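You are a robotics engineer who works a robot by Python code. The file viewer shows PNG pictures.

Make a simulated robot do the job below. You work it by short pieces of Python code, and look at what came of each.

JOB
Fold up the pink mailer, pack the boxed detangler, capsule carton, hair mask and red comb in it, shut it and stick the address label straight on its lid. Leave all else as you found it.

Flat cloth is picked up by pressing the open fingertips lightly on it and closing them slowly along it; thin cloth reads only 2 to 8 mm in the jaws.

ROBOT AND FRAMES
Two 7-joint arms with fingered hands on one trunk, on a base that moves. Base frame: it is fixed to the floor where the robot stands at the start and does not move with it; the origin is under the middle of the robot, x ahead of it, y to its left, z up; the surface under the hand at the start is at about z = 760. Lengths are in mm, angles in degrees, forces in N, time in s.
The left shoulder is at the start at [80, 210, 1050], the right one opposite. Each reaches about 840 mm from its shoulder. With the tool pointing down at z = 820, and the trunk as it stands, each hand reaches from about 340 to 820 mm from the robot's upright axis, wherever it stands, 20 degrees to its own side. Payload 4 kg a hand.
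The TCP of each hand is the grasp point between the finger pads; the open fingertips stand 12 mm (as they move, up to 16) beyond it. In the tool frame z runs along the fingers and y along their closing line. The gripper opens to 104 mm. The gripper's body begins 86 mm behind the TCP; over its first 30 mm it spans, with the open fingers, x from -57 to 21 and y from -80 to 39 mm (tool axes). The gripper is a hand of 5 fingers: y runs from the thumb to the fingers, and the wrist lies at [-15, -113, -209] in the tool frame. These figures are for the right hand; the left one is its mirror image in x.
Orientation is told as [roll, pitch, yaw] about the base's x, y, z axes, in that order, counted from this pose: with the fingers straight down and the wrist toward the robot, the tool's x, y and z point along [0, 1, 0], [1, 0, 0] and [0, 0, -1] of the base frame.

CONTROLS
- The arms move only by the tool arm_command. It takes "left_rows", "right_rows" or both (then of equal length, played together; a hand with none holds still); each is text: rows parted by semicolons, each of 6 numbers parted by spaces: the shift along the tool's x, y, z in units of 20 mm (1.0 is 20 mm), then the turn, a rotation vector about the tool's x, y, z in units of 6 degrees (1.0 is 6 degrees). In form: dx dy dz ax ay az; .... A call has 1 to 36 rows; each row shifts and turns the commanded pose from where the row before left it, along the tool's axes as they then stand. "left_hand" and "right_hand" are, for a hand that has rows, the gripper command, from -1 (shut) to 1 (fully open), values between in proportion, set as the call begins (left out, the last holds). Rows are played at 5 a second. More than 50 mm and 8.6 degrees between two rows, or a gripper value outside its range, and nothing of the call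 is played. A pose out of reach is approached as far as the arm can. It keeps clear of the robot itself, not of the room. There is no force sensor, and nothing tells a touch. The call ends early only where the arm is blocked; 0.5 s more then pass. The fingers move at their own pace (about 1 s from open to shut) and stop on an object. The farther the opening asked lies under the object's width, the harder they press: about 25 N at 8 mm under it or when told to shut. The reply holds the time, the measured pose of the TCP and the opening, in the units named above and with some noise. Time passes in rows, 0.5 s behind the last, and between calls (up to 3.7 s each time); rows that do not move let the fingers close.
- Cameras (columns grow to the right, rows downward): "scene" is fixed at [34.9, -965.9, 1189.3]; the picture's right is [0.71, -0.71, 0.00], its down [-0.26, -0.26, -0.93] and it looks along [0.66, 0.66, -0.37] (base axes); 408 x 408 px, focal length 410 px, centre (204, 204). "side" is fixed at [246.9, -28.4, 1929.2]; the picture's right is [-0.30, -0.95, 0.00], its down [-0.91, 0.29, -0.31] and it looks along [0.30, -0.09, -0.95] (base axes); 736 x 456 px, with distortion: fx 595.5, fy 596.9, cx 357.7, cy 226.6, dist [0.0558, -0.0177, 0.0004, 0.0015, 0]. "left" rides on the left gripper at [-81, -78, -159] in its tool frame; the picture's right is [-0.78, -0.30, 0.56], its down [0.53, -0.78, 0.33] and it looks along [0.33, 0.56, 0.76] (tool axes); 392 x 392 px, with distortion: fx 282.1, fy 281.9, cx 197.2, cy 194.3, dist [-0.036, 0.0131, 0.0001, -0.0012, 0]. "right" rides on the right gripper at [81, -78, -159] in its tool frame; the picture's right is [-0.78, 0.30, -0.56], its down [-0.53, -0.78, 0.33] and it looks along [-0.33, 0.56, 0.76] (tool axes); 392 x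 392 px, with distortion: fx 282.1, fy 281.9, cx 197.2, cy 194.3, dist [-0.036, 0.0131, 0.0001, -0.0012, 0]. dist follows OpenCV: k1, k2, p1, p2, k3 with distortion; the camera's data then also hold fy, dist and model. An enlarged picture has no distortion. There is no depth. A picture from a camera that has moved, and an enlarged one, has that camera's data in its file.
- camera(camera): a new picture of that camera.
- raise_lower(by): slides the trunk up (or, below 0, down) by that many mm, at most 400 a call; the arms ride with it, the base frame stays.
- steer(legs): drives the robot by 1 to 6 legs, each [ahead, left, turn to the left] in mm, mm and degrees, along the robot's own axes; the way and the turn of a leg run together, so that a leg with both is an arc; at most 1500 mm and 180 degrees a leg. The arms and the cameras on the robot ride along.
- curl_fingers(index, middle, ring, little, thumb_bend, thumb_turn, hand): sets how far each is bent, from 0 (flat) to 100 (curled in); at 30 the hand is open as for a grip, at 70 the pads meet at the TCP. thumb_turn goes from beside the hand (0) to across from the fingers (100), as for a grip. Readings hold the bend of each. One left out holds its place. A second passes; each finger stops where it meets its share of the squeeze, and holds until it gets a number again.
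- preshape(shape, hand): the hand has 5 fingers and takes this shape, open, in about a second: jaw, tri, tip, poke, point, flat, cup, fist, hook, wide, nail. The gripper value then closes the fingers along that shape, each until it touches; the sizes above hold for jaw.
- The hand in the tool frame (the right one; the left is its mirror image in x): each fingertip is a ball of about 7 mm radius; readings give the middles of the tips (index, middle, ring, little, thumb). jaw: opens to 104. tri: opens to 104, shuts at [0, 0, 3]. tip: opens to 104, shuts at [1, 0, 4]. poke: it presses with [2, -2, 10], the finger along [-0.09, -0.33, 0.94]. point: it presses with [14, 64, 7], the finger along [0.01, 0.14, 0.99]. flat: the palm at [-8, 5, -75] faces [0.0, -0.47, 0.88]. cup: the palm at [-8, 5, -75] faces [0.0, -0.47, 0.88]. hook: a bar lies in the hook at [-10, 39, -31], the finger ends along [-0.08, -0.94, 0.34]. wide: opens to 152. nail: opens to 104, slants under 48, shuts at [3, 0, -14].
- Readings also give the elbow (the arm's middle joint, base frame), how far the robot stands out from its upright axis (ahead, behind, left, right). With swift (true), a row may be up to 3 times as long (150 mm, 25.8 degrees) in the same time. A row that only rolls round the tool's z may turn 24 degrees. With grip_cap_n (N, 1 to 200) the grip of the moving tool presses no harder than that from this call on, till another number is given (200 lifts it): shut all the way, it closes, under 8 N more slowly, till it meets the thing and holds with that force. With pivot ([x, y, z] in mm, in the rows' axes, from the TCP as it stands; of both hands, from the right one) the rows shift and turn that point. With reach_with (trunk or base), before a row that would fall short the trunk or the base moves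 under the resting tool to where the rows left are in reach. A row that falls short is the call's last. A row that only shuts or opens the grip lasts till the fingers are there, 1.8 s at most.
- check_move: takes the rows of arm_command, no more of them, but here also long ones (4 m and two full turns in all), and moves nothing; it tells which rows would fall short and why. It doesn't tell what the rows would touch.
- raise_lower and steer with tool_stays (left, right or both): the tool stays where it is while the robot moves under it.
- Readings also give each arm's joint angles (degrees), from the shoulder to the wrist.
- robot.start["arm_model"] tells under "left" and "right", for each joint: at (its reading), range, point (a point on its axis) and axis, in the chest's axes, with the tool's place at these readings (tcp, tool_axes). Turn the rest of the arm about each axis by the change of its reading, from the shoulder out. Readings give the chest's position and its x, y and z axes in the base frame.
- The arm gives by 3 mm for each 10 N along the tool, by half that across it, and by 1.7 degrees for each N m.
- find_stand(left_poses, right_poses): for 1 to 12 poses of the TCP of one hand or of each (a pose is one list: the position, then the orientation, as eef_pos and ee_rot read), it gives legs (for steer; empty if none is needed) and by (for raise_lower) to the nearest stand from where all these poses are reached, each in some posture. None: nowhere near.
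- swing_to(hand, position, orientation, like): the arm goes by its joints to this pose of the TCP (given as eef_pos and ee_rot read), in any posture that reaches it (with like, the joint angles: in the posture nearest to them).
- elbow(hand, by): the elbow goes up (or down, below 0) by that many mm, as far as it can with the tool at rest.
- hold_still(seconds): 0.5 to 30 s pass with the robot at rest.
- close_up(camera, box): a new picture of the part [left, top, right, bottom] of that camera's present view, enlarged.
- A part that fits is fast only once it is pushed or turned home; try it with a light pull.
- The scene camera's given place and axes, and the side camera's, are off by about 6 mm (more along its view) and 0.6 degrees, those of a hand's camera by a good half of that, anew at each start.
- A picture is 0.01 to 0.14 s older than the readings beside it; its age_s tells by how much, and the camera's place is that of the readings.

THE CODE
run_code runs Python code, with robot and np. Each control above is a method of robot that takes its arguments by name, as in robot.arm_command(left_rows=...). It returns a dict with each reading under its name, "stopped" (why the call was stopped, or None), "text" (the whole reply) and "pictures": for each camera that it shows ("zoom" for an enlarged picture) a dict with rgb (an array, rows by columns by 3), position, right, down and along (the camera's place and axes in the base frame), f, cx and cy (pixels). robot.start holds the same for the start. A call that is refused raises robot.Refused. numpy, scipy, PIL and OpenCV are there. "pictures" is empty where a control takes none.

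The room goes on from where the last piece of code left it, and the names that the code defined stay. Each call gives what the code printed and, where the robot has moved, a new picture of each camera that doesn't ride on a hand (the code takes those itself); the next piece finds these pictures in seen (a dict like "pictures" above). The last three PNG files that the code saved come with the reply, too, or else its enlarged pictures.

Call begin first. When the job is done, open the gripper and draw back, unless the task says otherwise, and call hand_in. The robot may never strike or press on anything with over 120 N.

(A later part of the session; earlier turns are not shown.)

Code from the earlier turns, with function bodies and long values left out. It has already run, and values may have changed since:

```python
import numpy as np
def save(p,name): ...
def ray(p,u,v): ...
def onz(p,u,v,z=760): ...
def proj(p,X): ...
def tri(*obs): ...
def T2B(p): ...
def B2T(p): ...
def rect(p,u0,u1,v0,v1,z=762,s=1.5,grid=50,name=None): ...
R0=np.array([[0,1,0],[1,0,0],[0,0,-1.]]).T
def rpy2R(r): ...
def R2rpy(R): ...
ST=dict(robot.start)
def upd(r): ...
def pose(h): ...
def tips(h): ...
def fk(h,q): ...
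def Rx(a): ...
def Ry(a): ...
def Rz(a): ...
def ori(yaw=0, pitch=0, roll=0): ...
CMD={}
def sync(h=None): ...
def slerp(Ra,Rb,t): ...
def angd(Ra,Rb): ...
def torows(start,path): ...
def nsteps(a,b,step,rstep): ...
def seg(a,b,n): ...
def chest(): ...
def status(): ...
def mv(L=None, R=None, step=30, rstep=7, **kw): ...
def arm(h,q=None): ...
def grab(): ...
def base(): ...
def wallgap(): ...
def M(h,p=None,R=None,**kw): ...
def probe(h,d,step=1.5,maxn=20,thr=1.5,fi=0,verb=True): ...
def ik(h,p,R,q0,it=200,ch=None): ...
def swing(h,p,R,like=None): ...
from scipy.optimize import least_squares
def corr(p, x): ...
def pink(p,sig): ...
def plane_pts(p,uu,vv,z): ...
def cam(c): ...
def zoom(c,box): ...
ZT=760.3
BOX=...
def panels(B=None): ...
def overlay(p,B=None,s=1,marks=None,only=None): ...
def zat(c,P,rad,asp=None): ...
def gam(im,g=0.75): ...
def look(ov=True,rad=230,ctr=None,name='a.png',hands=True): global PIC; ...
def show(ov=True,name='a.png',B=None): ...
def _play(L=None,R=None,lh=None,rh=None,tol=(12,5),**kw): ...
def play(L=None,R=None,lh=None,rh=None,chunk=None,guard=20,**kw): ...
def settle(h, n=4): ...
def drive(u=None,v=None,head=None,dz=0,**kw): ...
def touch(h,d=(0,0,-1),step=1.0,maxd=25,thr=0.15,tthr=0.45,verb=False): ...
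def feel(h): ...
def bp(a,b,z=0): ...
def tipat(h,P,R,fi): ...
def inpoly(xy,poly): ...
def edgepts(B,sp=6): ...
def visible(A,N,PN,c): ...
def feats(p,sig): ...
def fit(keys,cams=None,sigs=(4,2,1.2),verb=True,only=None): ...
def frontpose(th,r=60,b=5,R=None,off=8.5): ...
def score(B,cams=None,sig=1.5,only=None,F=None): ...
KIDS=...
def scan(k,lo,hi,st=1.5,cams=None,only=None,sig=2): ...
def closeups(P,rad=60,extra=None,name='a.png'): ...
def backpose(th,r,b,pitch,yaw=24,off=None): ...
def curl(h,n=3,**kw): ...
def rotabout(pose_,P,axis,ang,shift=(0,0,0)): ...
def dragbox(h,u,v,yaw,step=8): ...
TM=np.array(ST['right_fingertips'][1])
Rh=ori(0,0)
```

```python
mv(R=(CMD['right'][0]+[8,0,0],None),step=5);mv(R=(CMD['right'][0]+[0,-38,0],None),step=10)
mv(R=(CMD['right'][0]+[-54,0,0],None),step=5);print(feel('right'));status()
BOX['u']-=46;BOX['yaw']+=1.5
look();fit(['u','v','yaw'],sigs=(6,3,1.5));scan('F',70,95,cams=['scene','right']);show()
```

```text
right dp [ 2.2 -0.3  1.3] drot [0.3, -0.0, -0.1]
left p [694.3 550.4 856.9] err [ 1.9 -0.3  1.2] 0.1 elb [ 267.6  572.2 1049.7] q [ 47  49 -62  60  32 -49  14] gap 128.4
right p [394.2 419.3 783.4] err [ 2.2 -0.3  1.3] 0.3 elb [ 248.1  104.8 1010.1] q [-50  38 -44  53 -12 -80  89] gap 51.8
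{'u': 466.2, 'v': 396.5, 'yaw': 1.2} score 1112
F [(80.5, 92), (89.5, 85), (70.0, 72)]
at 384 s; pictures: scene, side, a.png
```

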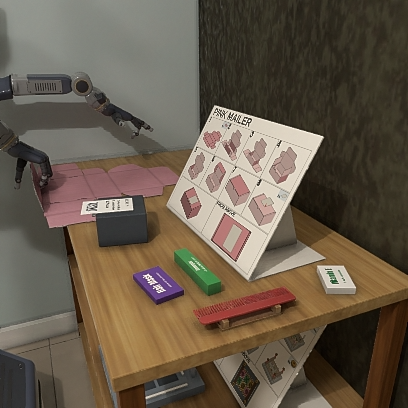

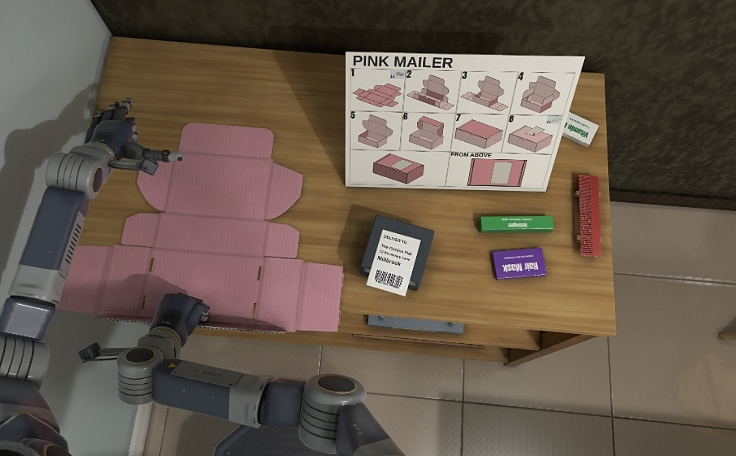

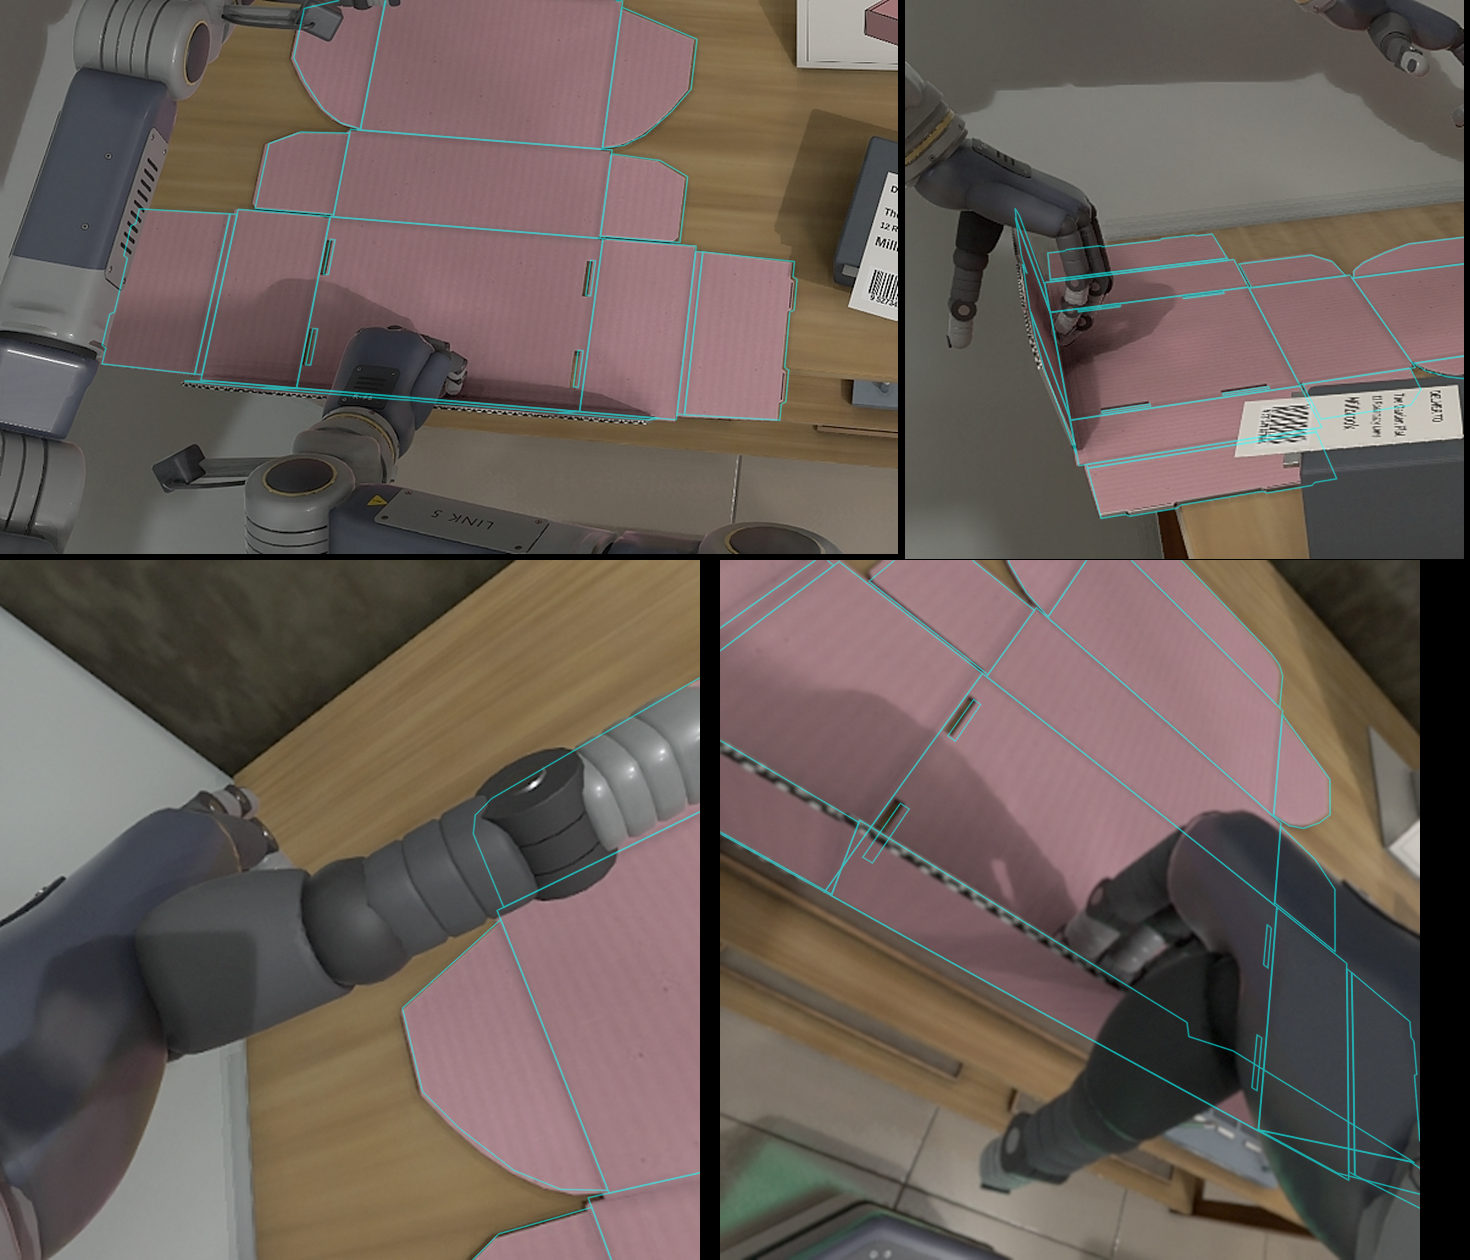

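```python
mv(R=(CMD['right'][0]+[-10,0,0],None),step=5);mv(R=(CMD['right'][0]+[9,0,0],None),step=5)
BOX['u']-=9;look();fit(['u','v','yaw'],sigs=(3,1.5))
E=bp(271.4,139.5,0);nrm=Rz(BOX['yaw']+20)@np.array([1,0,0.]);NT=np.array(ST['left_fingertips'][0]);Rn=ori(15,4)
mv(L=tipat('left',E+nrm*16+[0,0,60],Rn,NT));mv(L=tipat('left',E+nrm*16+[0,0,11.5],Rn,NT),step=10);status()
print(tips('right')-bp(0,0,0))
G1=CMD['right']
mv(R=(G1[0]+[0,0,-9],None),step=3)
mv(R=(G1[0]+[2,0,-22],None),step=2);print(feel('right'),tips('right')-bp(0,0,0))
B0=dict(BOX);BOX.update(pitch=16,B=-12,lid=-5,z=765)
look();fit(['pitch','B','lid','z','u'],sigs=(6,3,1.5));show();print(panels()['lidL'][-2:])
```

```text
{'u': 456.2, 'v': 397.7, 'yaw': 1.4} score 1142
left p [715.9 543.6 757. ] err [2.5 0.  1. ] 0.2 elb [ 298.6  529.5 1043. ] q [ 33  47 -58  35  24 -32  25] gap 128.4
right p [390.8 420.3 782.4] err [-0.3  0.7  0.3] 0.4 elb [ 251.3  104.3 1008.3] q [-50  38 -44  53 -12 -80  89] gap 51.8
[[ -58.3   28.6   18.8]
 [ -58.6   12.1   19. ]
 [ -58.1   -5.6   22.8]
 [ -56.6  -20.5   34.1]
 [-124.1   23.3   19.6]]
right dp [-1.   0.6  1.7] drot [0.3, -0.1, -0.2] [[ -56.8   28.5   -1.7]
 [ -58.6   11.5   -3.2]
 [ -56.8   -5.7    2.2]
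 [ -55.4  -20.6   13.5]
 [-122.8   23.2   -1.1]]
{'pitch': 12.3, 'B': 6.0, 'lid': -12.8, 'z': 767.4, 'u': 454.9} score 1002
[[703.5 577.6 818.7]
 [730.1 508.7 819.8]]
at 392 s; pictures: scene, side, a.png
```

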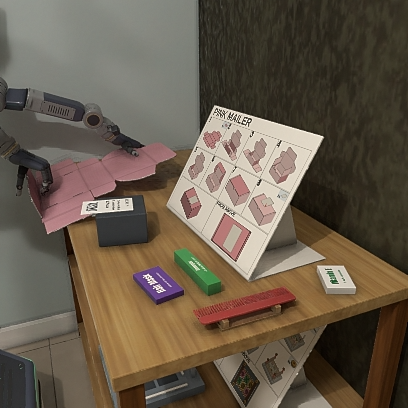

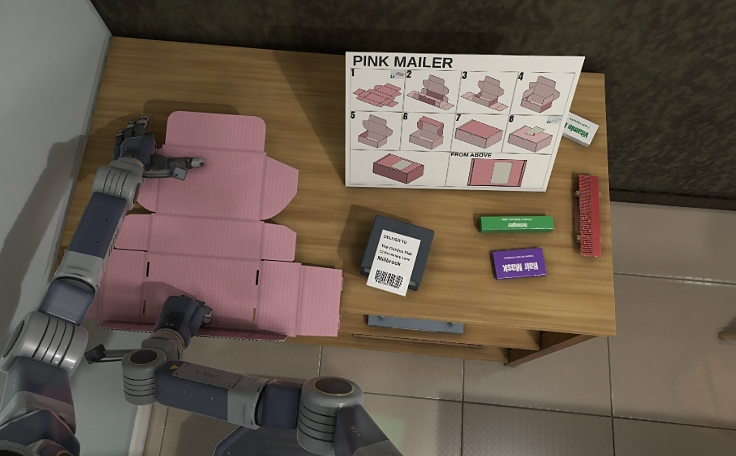

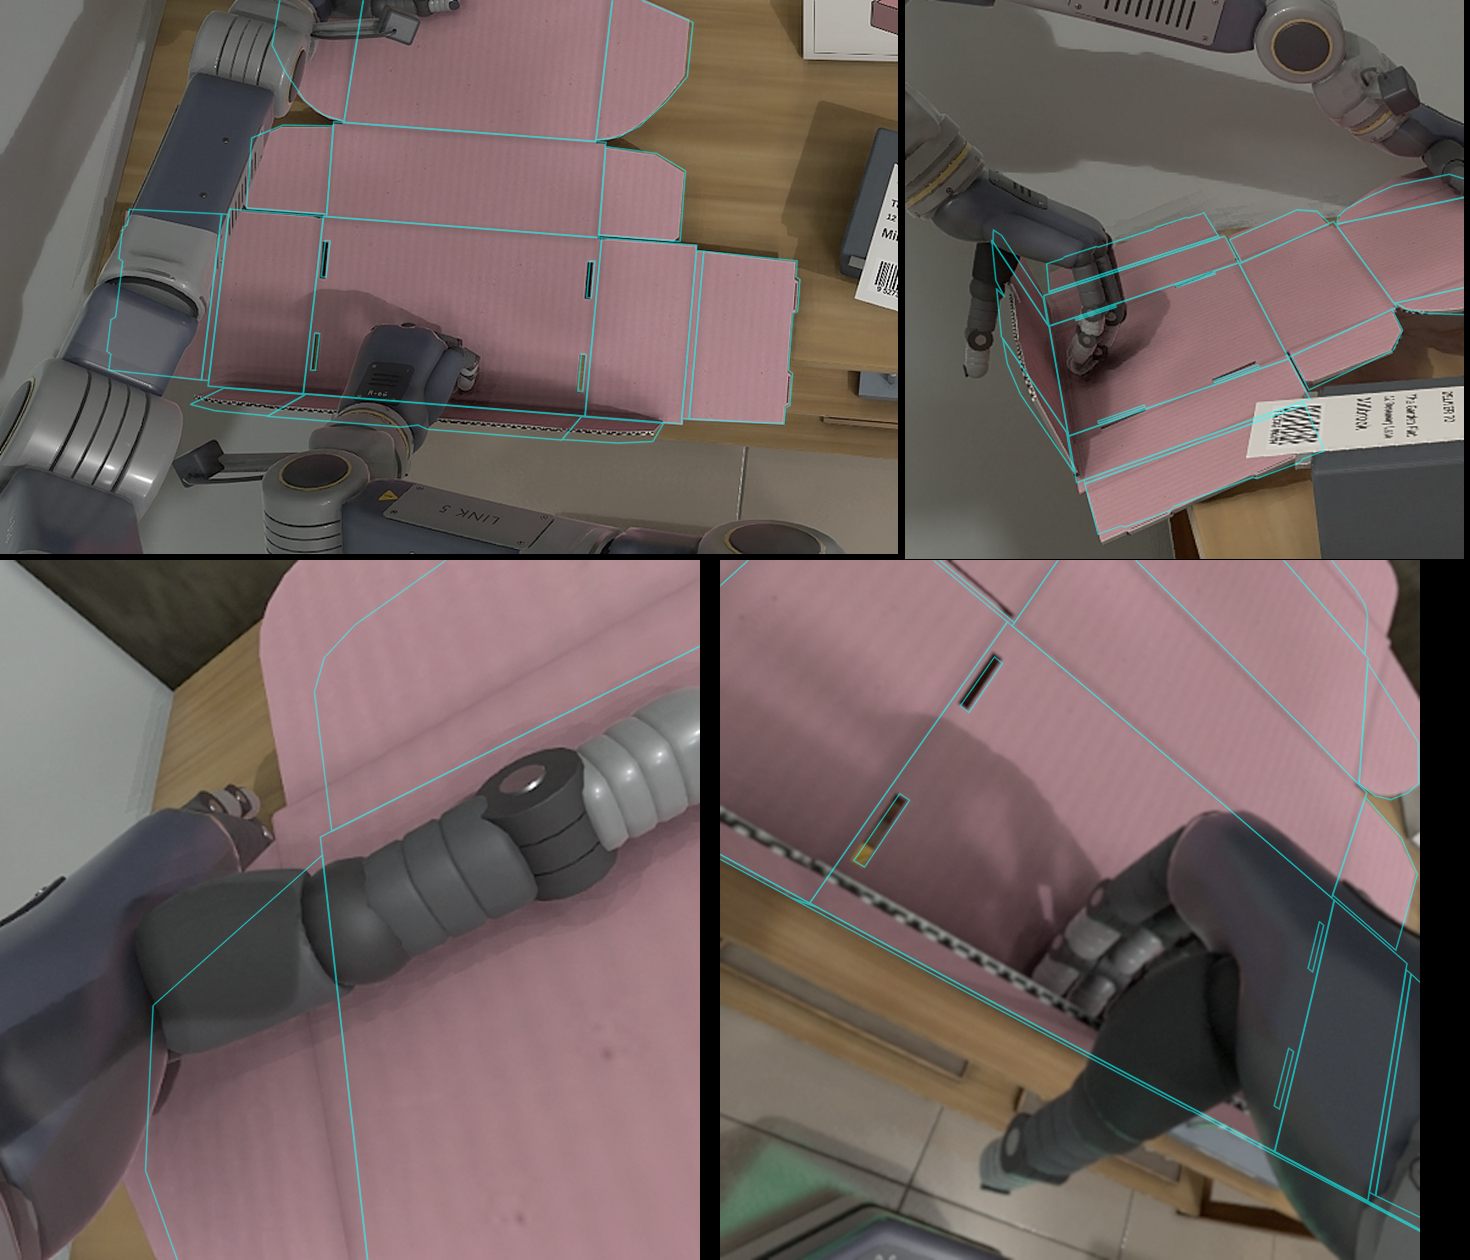

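```python
mv(R=(G1[0]+[1,0,-16],None),step=2)
closeups(E+[0,0,25],60,['right'],'b.png')
mv(L=tipat('left',E-nrm*7+[0,0,11],Rn,NT),step=4);print(feel('left'),ST['left_fingertips'][0])
mv(R=(G1[0]+[0,0,0],None),step=2)
BOX.update(B0);BOX.update(B=4)
closeups(E+[0,0,25],60,['right'],'c.png')
look();fit(['u','v','yaw','pitch','B','lid','lidL'],sigs=(4,2));show()
```

```text
left dp [1.3 0.5 1.2] drot [-0.0, 0.0, 0.3] [-1.0, 27.4, -13.9]
{'u': 455.9, 'v': 401.1, 'yaw': 1.3, 'pitch': -2.0, 'B': 6.5, 'lid': 1.9, 'lidL': 6.9} score 1027
at 397 s; pictures: scene, side, b.png, c.png, a.png
```

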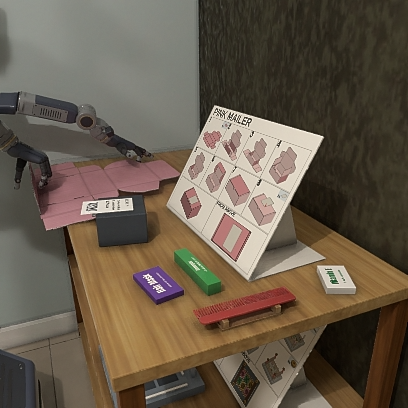

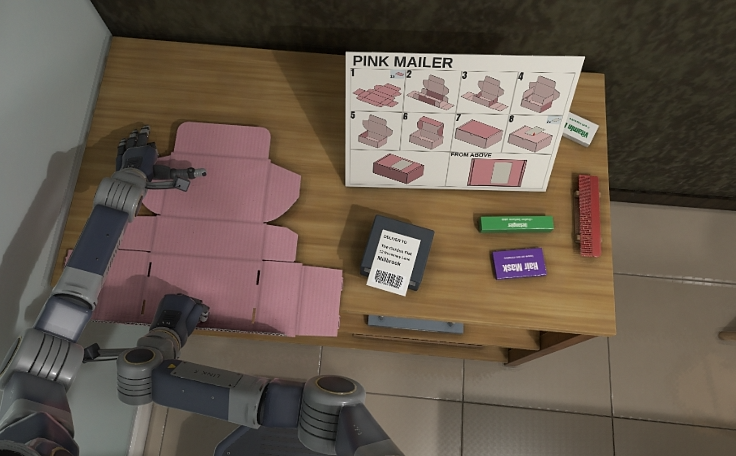

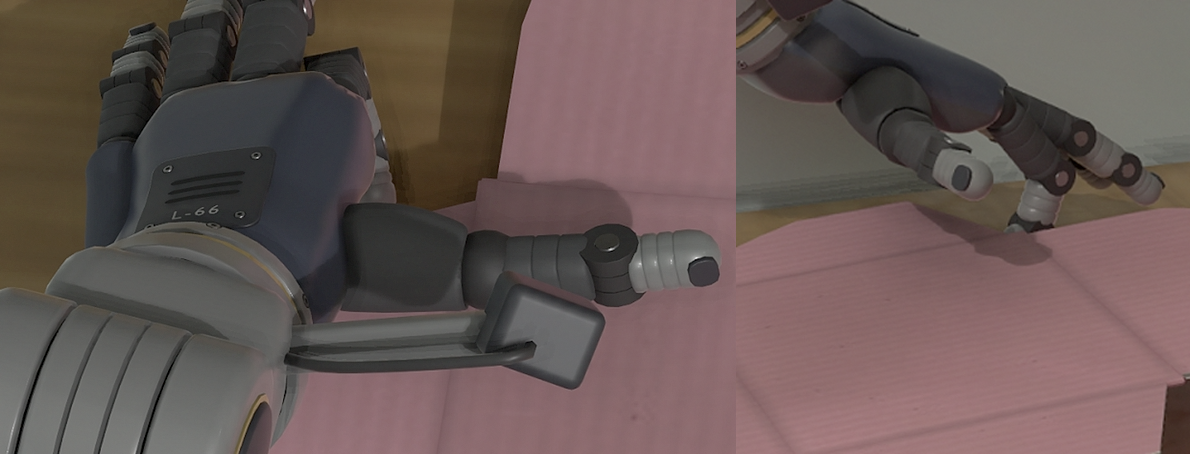

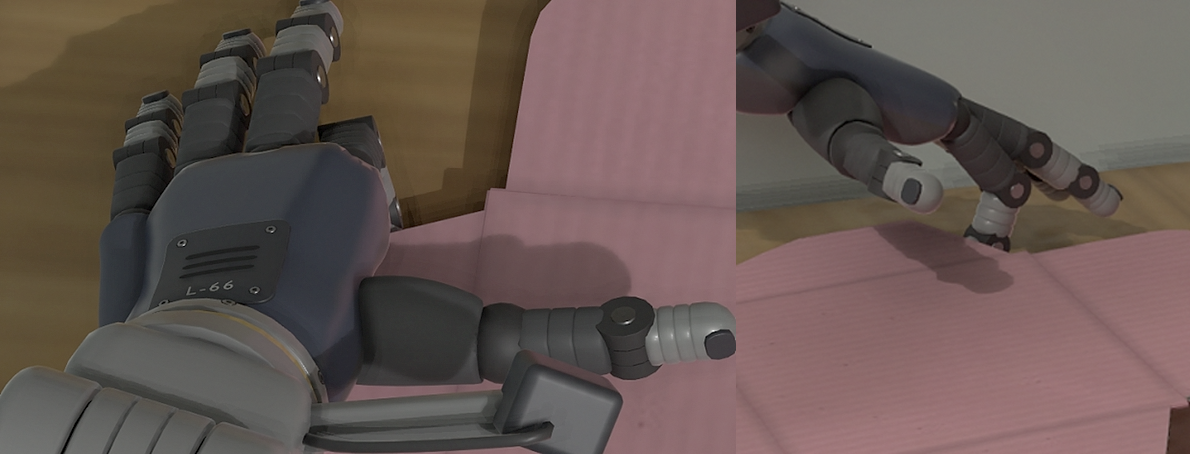

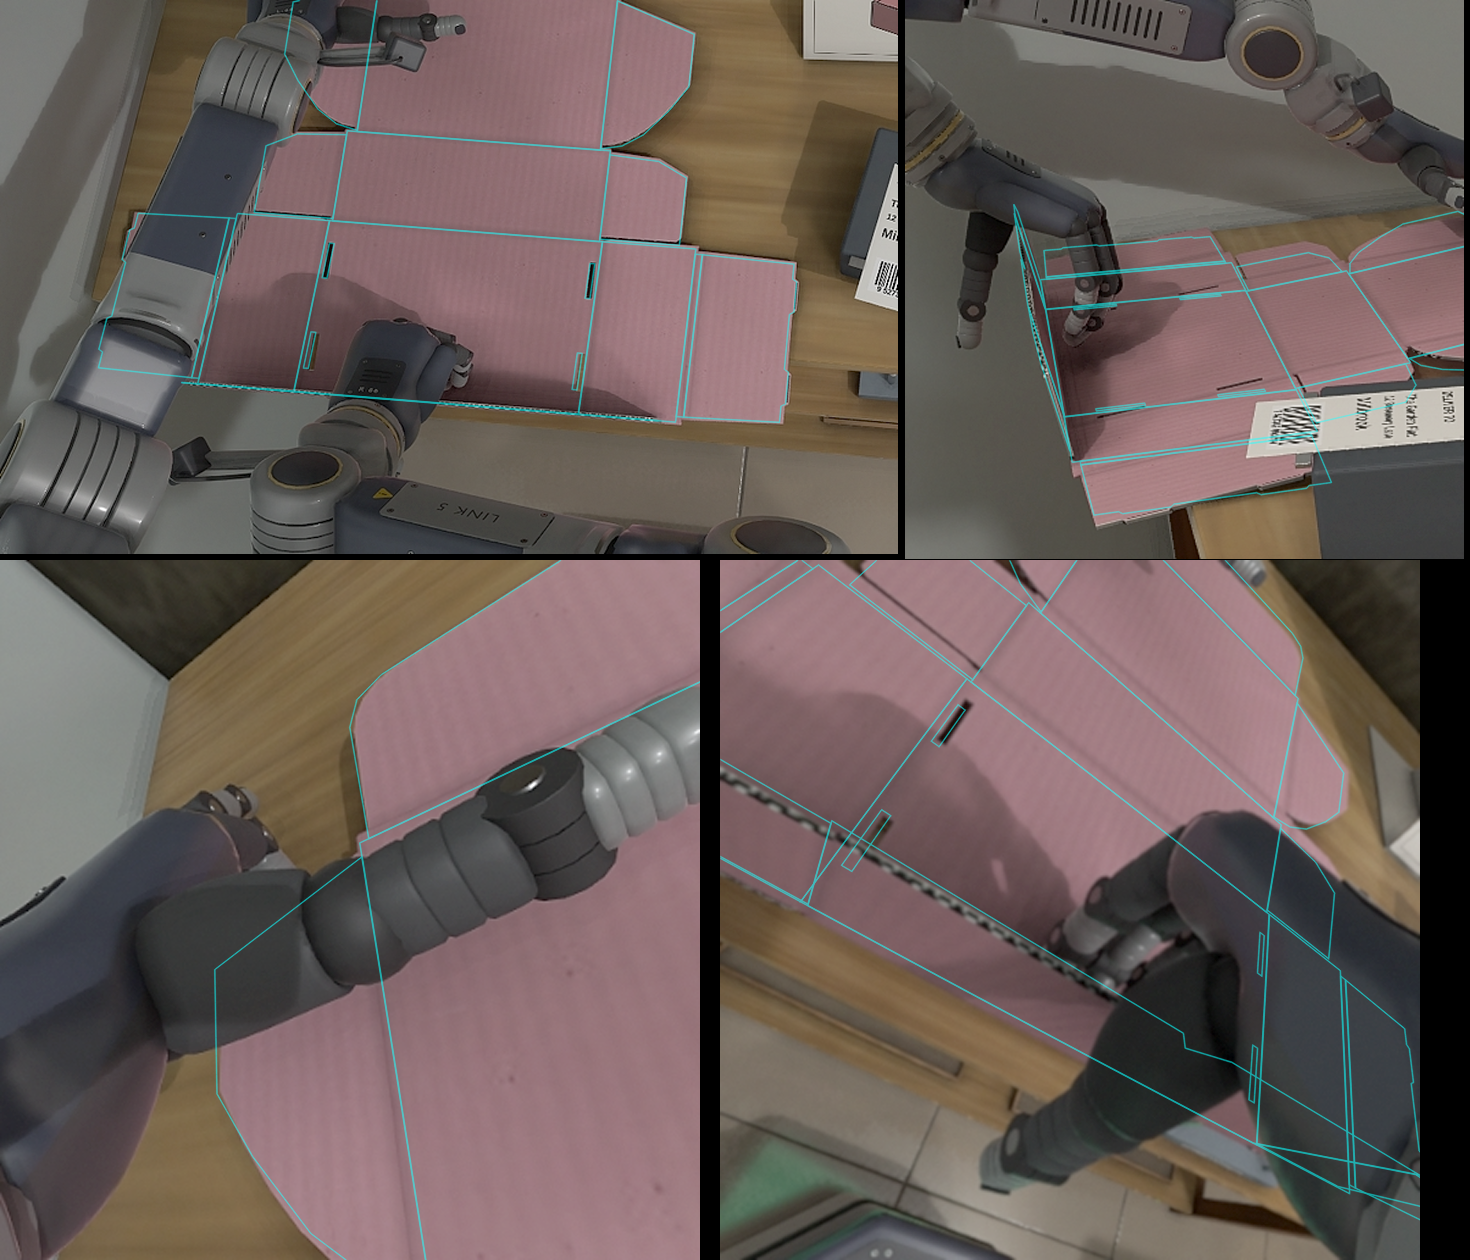

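```python
BOX.update(B0);BOX.update(B=5,lid=1,lidL=5)
mv(R=(CMD['right'][0]+[4,-15,75],None),step=15)
Rh=ori(20,-2)
mv(R=tipat('right',bp(27,-10,100),Rh,TM));mv(R=tipat('right',bp(27,-10,25),Rh,TM));mv(R=tipat('right',bp(27,-10,5),Rh,TM),step=4)
print(feel('right'),tips('right')-bp(0,0,0))
look();fit(['u','v','yaw'],sigs=(3,1.5),only=['base','L','R','L3','R3','slotL0','slotL1','slotR0','slotR1'])
C0=CMD['left'][0]+CMD['left'][1]@NT;loc=Rz(-BOX['yaw'])@(C0-bp(72.5,0,1.3));print(loc)
r0=np.hypot(loc[0],loc[2]);th0=np.degrees(np.arctan2(loc[2],loc[0]));b0=loc[1];print(r0,th0)
def backpose(th,r,b,pitch,yaw=15,off=None):
    t=np.radians(th);P=bp(72.5+r*np.cos(t),b,1.3+r*np.sin(t))
    return tipat('left',P,Rz(BOX['yaw'])@Ry(-pitch)@Rz(yaw-BOX['yaw'])@R0,NT if off is None else off)
ths=np.arange(th0+2,31,2)
play(L=[backpose(t,r0-(t-th0)*0.25,b0,4-(t-th0)*0.3) for t in ths]);print(feel('left'),feel('right'),ST['left_fingertips'][0]);print(ths[-1],r0-(ths[-1]-th0)*0.25)
BOX.update(B=24,lid=12,lidL=8)
look(ctr=[540,405,830],rad=260);fit(['B','lid','lidL'],sigs=(6,3,1.5));show()
```

```text
right dp [2.1 0.  6.8] drot [0.71, -0.49, 0.09] [[ 25.1   9.4  10.2]
 [ 29.6  -8.8  11.4]
 [ 35.6 -24.4  16.2]
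 [ 42.4 -37.9  27.4]
 [-36.4 -20.3  14.6]]
{'u': 456.5, 'v': 400.1, 'yaw': 1.1} score 403
[191.3 135.9   9.7]
191.51673068495563 2.903176911044088
left dp [ 1.3  1.  -0.1] drot [0.14, -0.35, 0.16] right dp [2.4 1.9 6.8] drot [0.8, -0.45, 0.08] [-1.1, 29.1, -13.6]
30.90317691104409 184.51673068495563
{'B': 28.1, 'lid': 6.7, 'lidL': 7.2} score 921
at 408 s; pictures: scene, side, a.png
```

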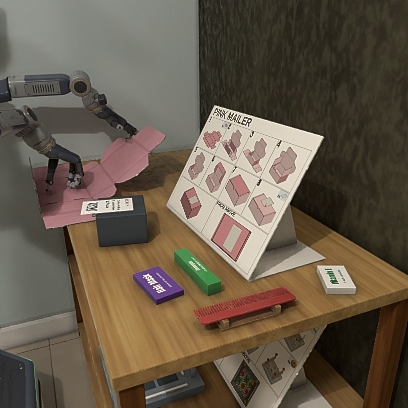

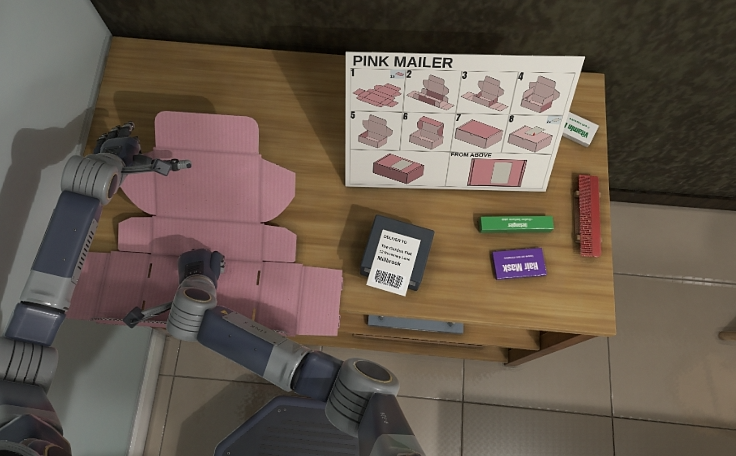

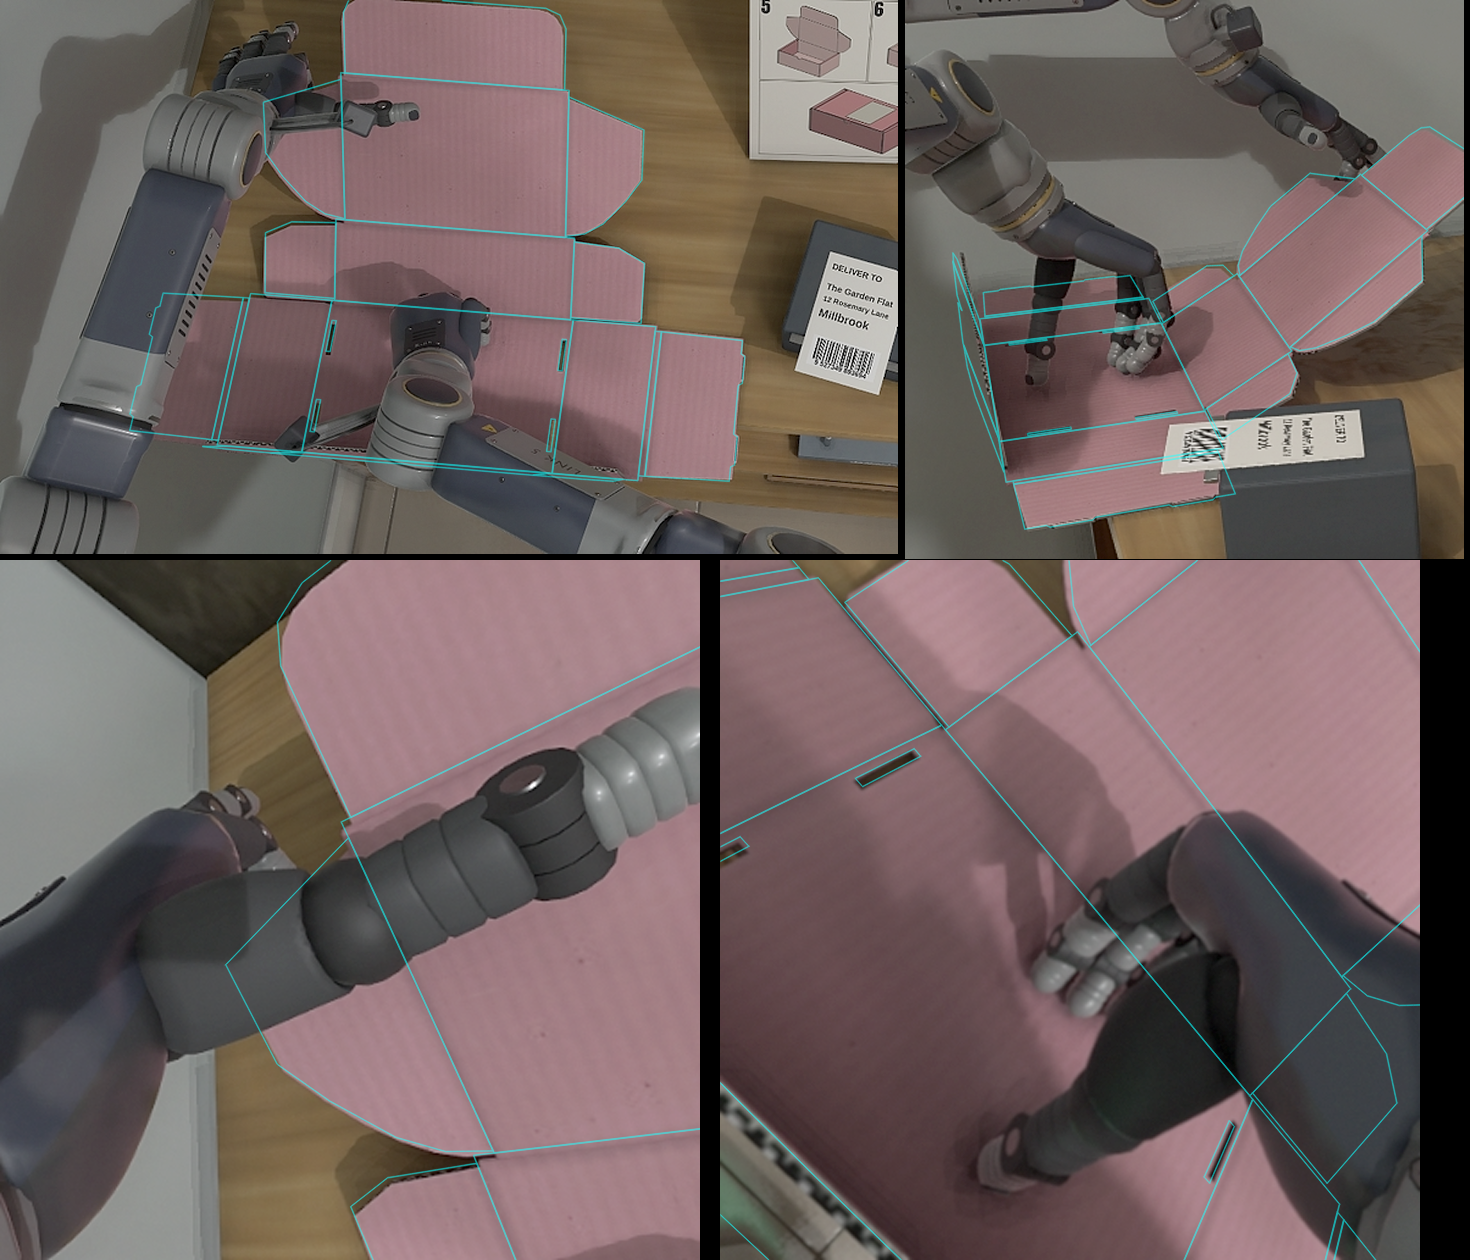

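```python
ths=np.arange(33,79,3)
play(L=[backpose(t,184.5-(t-31)*0.15,b0,-4.4-(t-31)*0.15) for t in ths]);print(feel('left'),feel('right'),ST['left_fingertips'][0]);status();print(wallgap())
BOX.update(B=74,lid=12,lidL=8)
look(ctr=[520,405,880],rad=260);fit(['B','lid','lidL'],sigs=(6,3,1.5));show()
```

```text
left dp [-0.4 -0.5  1.7] drot [0.08, 0.12, -0.09] right dp [1.6 1.9 4.8] drot [0.93, -0.51, 0.18] [-0.3, 28.5, -14.4]
left p [534.  531.4 928.6] err [-0.4 -0.5  1.7] 0.2 elb [ 199.4  582.  1028.4] q [ 63  43 -64  96  28 -90  23] gap 128.3
right p [474.6 399.  774.1] err [1.6 1.9 4.8] 1.1 elb [ 275.5   61.9 1010.2] q [-34  37 -45  54  -4 -60  59] gap 52.5
64.35979860123882
{'B': 94.3, 'lid': -1.3, 'lidL': -22.0} score 872
at 414 s; pictures: scene, side, a.png
```

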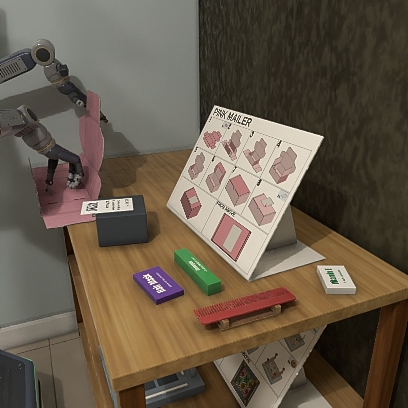

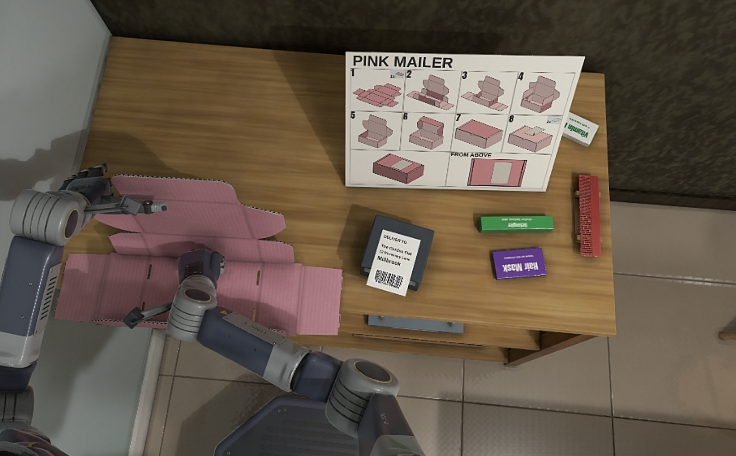

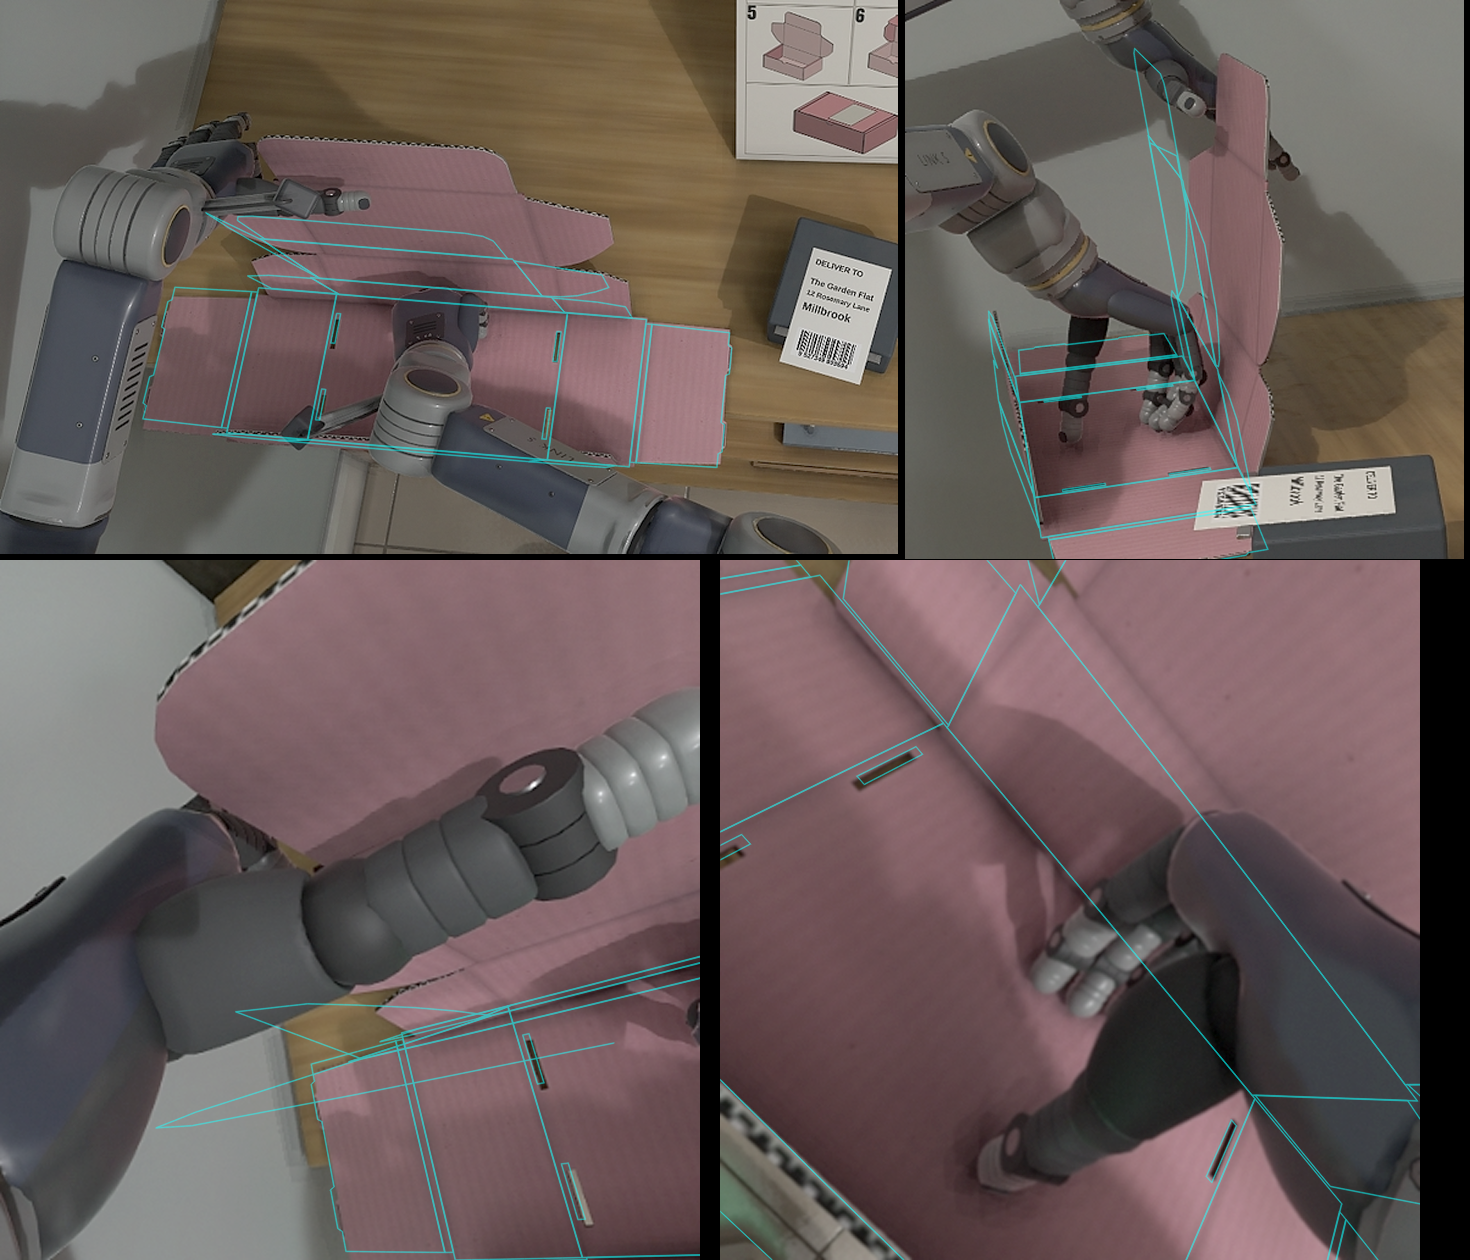

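```python
OFFS={'side':(0,0,1.22),'scene':(905,0,1.37),'left':(0,560,700/392),'right':(720,560,700/392)}
def cpx(x,y):
    c=('side' if x<900 else 'scene') if y<560 else ('left' if x<710 else 'right')
    ox,oy,s=OFFS[c];return c,(x-ox+0.5)/s-0.5,(y-oy+0.5)/s-0.5
def clickfit(obs,keys):
    x0=np.array([BOX[k] for k in keys],float)
    def res(x):
        B={**BOX,**dict(zip(keys,x))};PN=panels(B);o=[]
        for (X_,Y_),n,i in obs:
            c,u,v=cpx(X_,Y_);P=PN[n][i] if np.isscalar(i) else panels.frames[n][0]+panels.frames[n][1]@np.array([i[0],i[1],0.])
            o+=list(proj(PIC[c],T2B(P))[0]-[u,v])
        return np.r_[o,0.05*(x-x0)]
    r=least_squares(res,x0);BOX.update({k:float(v) for k,v in zip(keys,r.x)});print({k:round(BOX[k],1) for k in keys},np.round(r.fun[:2*len(obs)]).astype(int).tolist())
BOX.update(B=72,lid=10,lidL=8)
clickfit([((611,218),'lidR',5),((613,247),'lidR',4),((524,196),'lid',1),((628,280),'BR',2),((1283,240),'lidR',5)],['B','lid'])
fit(['B','lid'],sigs=(2,1.2),only=KIDS['B'])
ths=np.arange(75,29,-4)
play(L=[backpose(t,184.5-(t-31)*0.15,b0,-4.4-(t-31)*0.15) for t in ths])
mv(R=(CMD['right'][0]+[0,0,12],None),step=4)
BOX.update(B=40,lid=0,lidL=0)
look(ctr=[520,405,850],rad=260);scan('B',25,60);fit(['B','lid','tuck','lidL'],sigs=(2,1.2));show()
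```

```text
{'B': 71.4, 'lid': 10.7} [-1, 1, 1, -3, -1, -1, 0, 3, -1, 2]
{'B': 72.3, 'lid': 10.1} score 413
B [(37.0, 415), (52.0, 266)]
{'B': 36.5, 'lid': -1.1, 'tuck': 2.5, 'lidL': 6.0} score 724
at 420 s; pictures: scene, side, a.png
```

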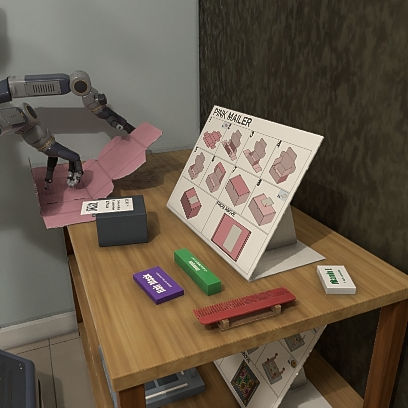

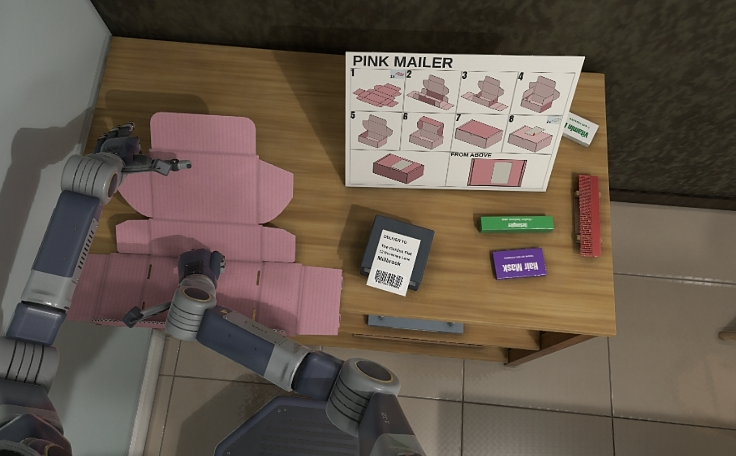

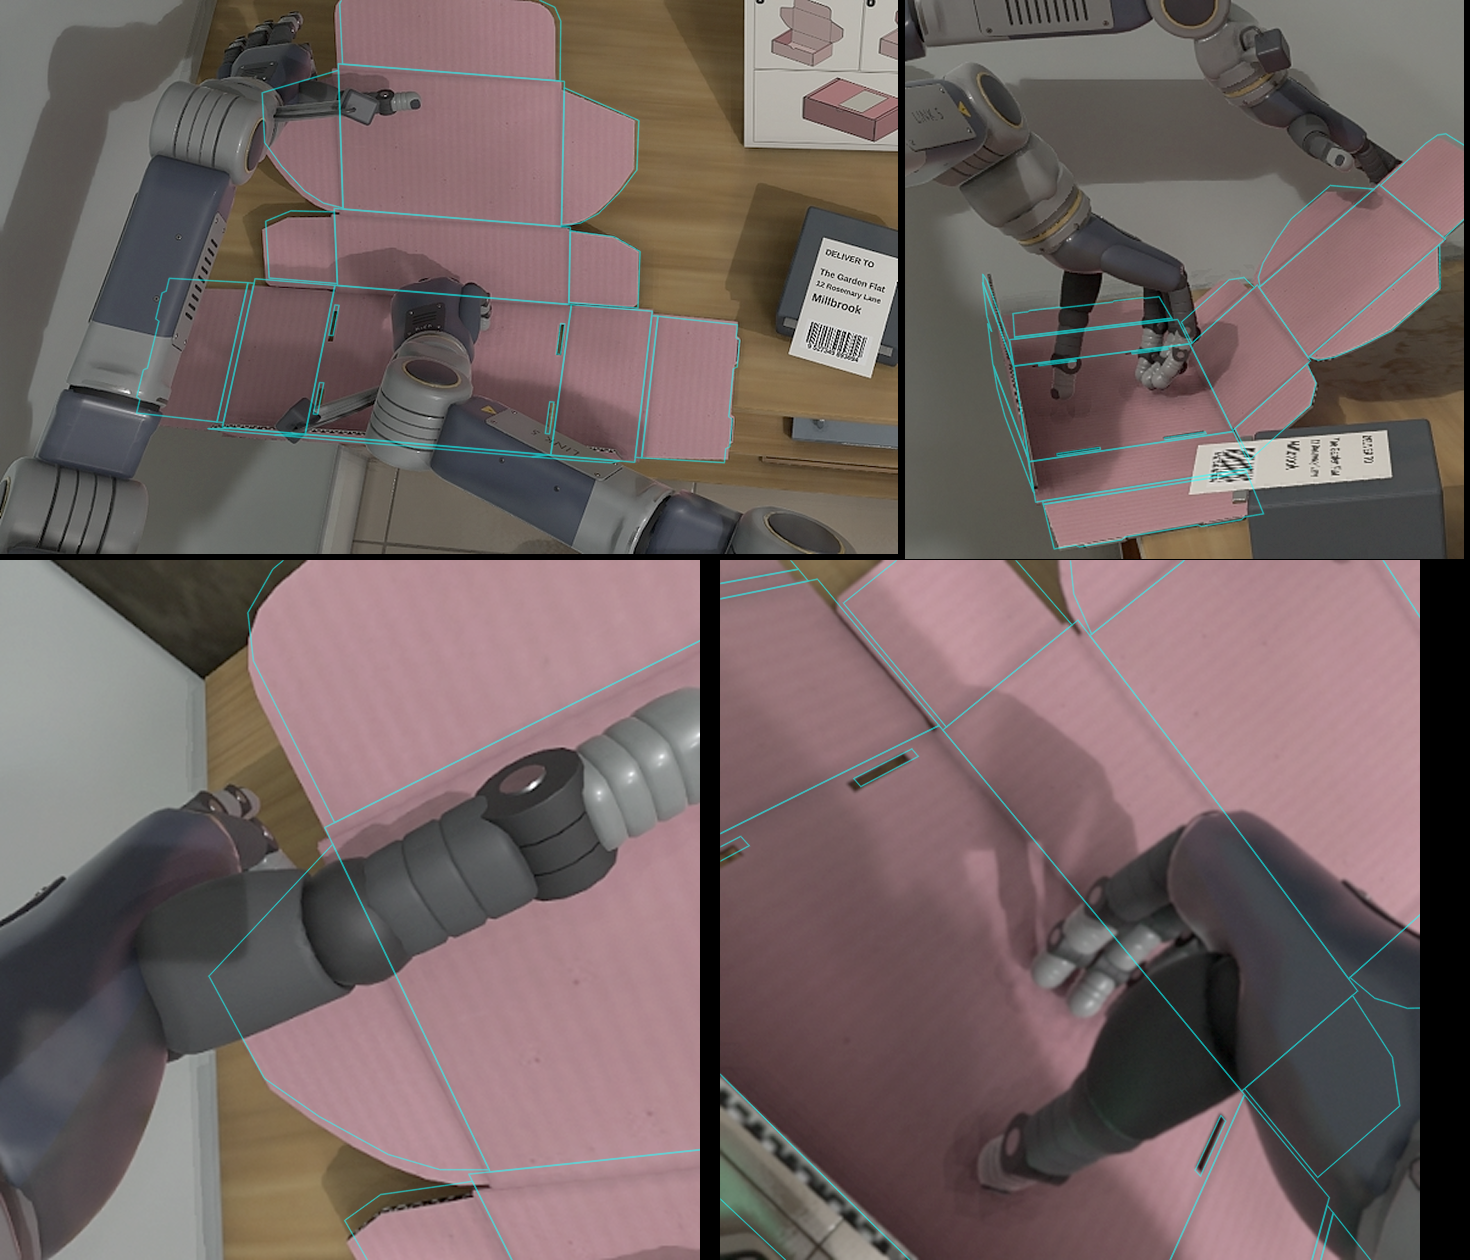

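```python
mv(L=(CMD['left'][0]+Rz(BOX['yaw'])@np.array([70,10,15.]),None),step=10);mv(L=(CMD['left'][0]+[0,0,100],None))
mv(R=(CMD['right'][0]+[0,0,80],None))
TT=np.array(ST['right_fingertips'][4]);Rh=ori(15,0)
mv(R=tipat('right',bp(-108,0,100),Rh,TT));mv(R=tipat('right',bp(-108,0,18),Rh,TT),step=15);status()
mv(R=(CMD['right'][0]+[58,0,0],None),step=5);print(feel('right'))
mv(R=(CMD['right'][0]+[-12,0,0],None),step=6)
BOX['u']+=36
look(ctr=[540,405,830],rad=260);fit(['u','v','yaw'],sigs=(6,3));fit(['u','v','yaw','B','lid','F'],sigs=(2,1.2));show()
```

```text
left p [726.9 545.9 958.8] err [ 0.3  0.3 -1. ] 0.1 elb [ 336.5  566.9 1121.7] q [ 35  65 -54  52  36 -68  20] gap 128.2
right p [405.5 413.8 780.4] err [ 0.1  1.1 -0.4] 0.4 elb [254.3  68.6 998.4] q [-41  34 -47  60 -11 -71  73] gap 55.2
right dp [ 1.4  0.1 -0.8] drot [0.41, 0.01, 0.0]
{'u': 501.0, 'v': 398.8, 'yaw': -1.5} score 1399
{'u': 498.9, 'v': 397.8, 'yaw': -1.5, 'B': 33.9, 'lid': -1.1, 'F': 80.1} score 1243
at 432 s; pictures: scene, side, a.png
```

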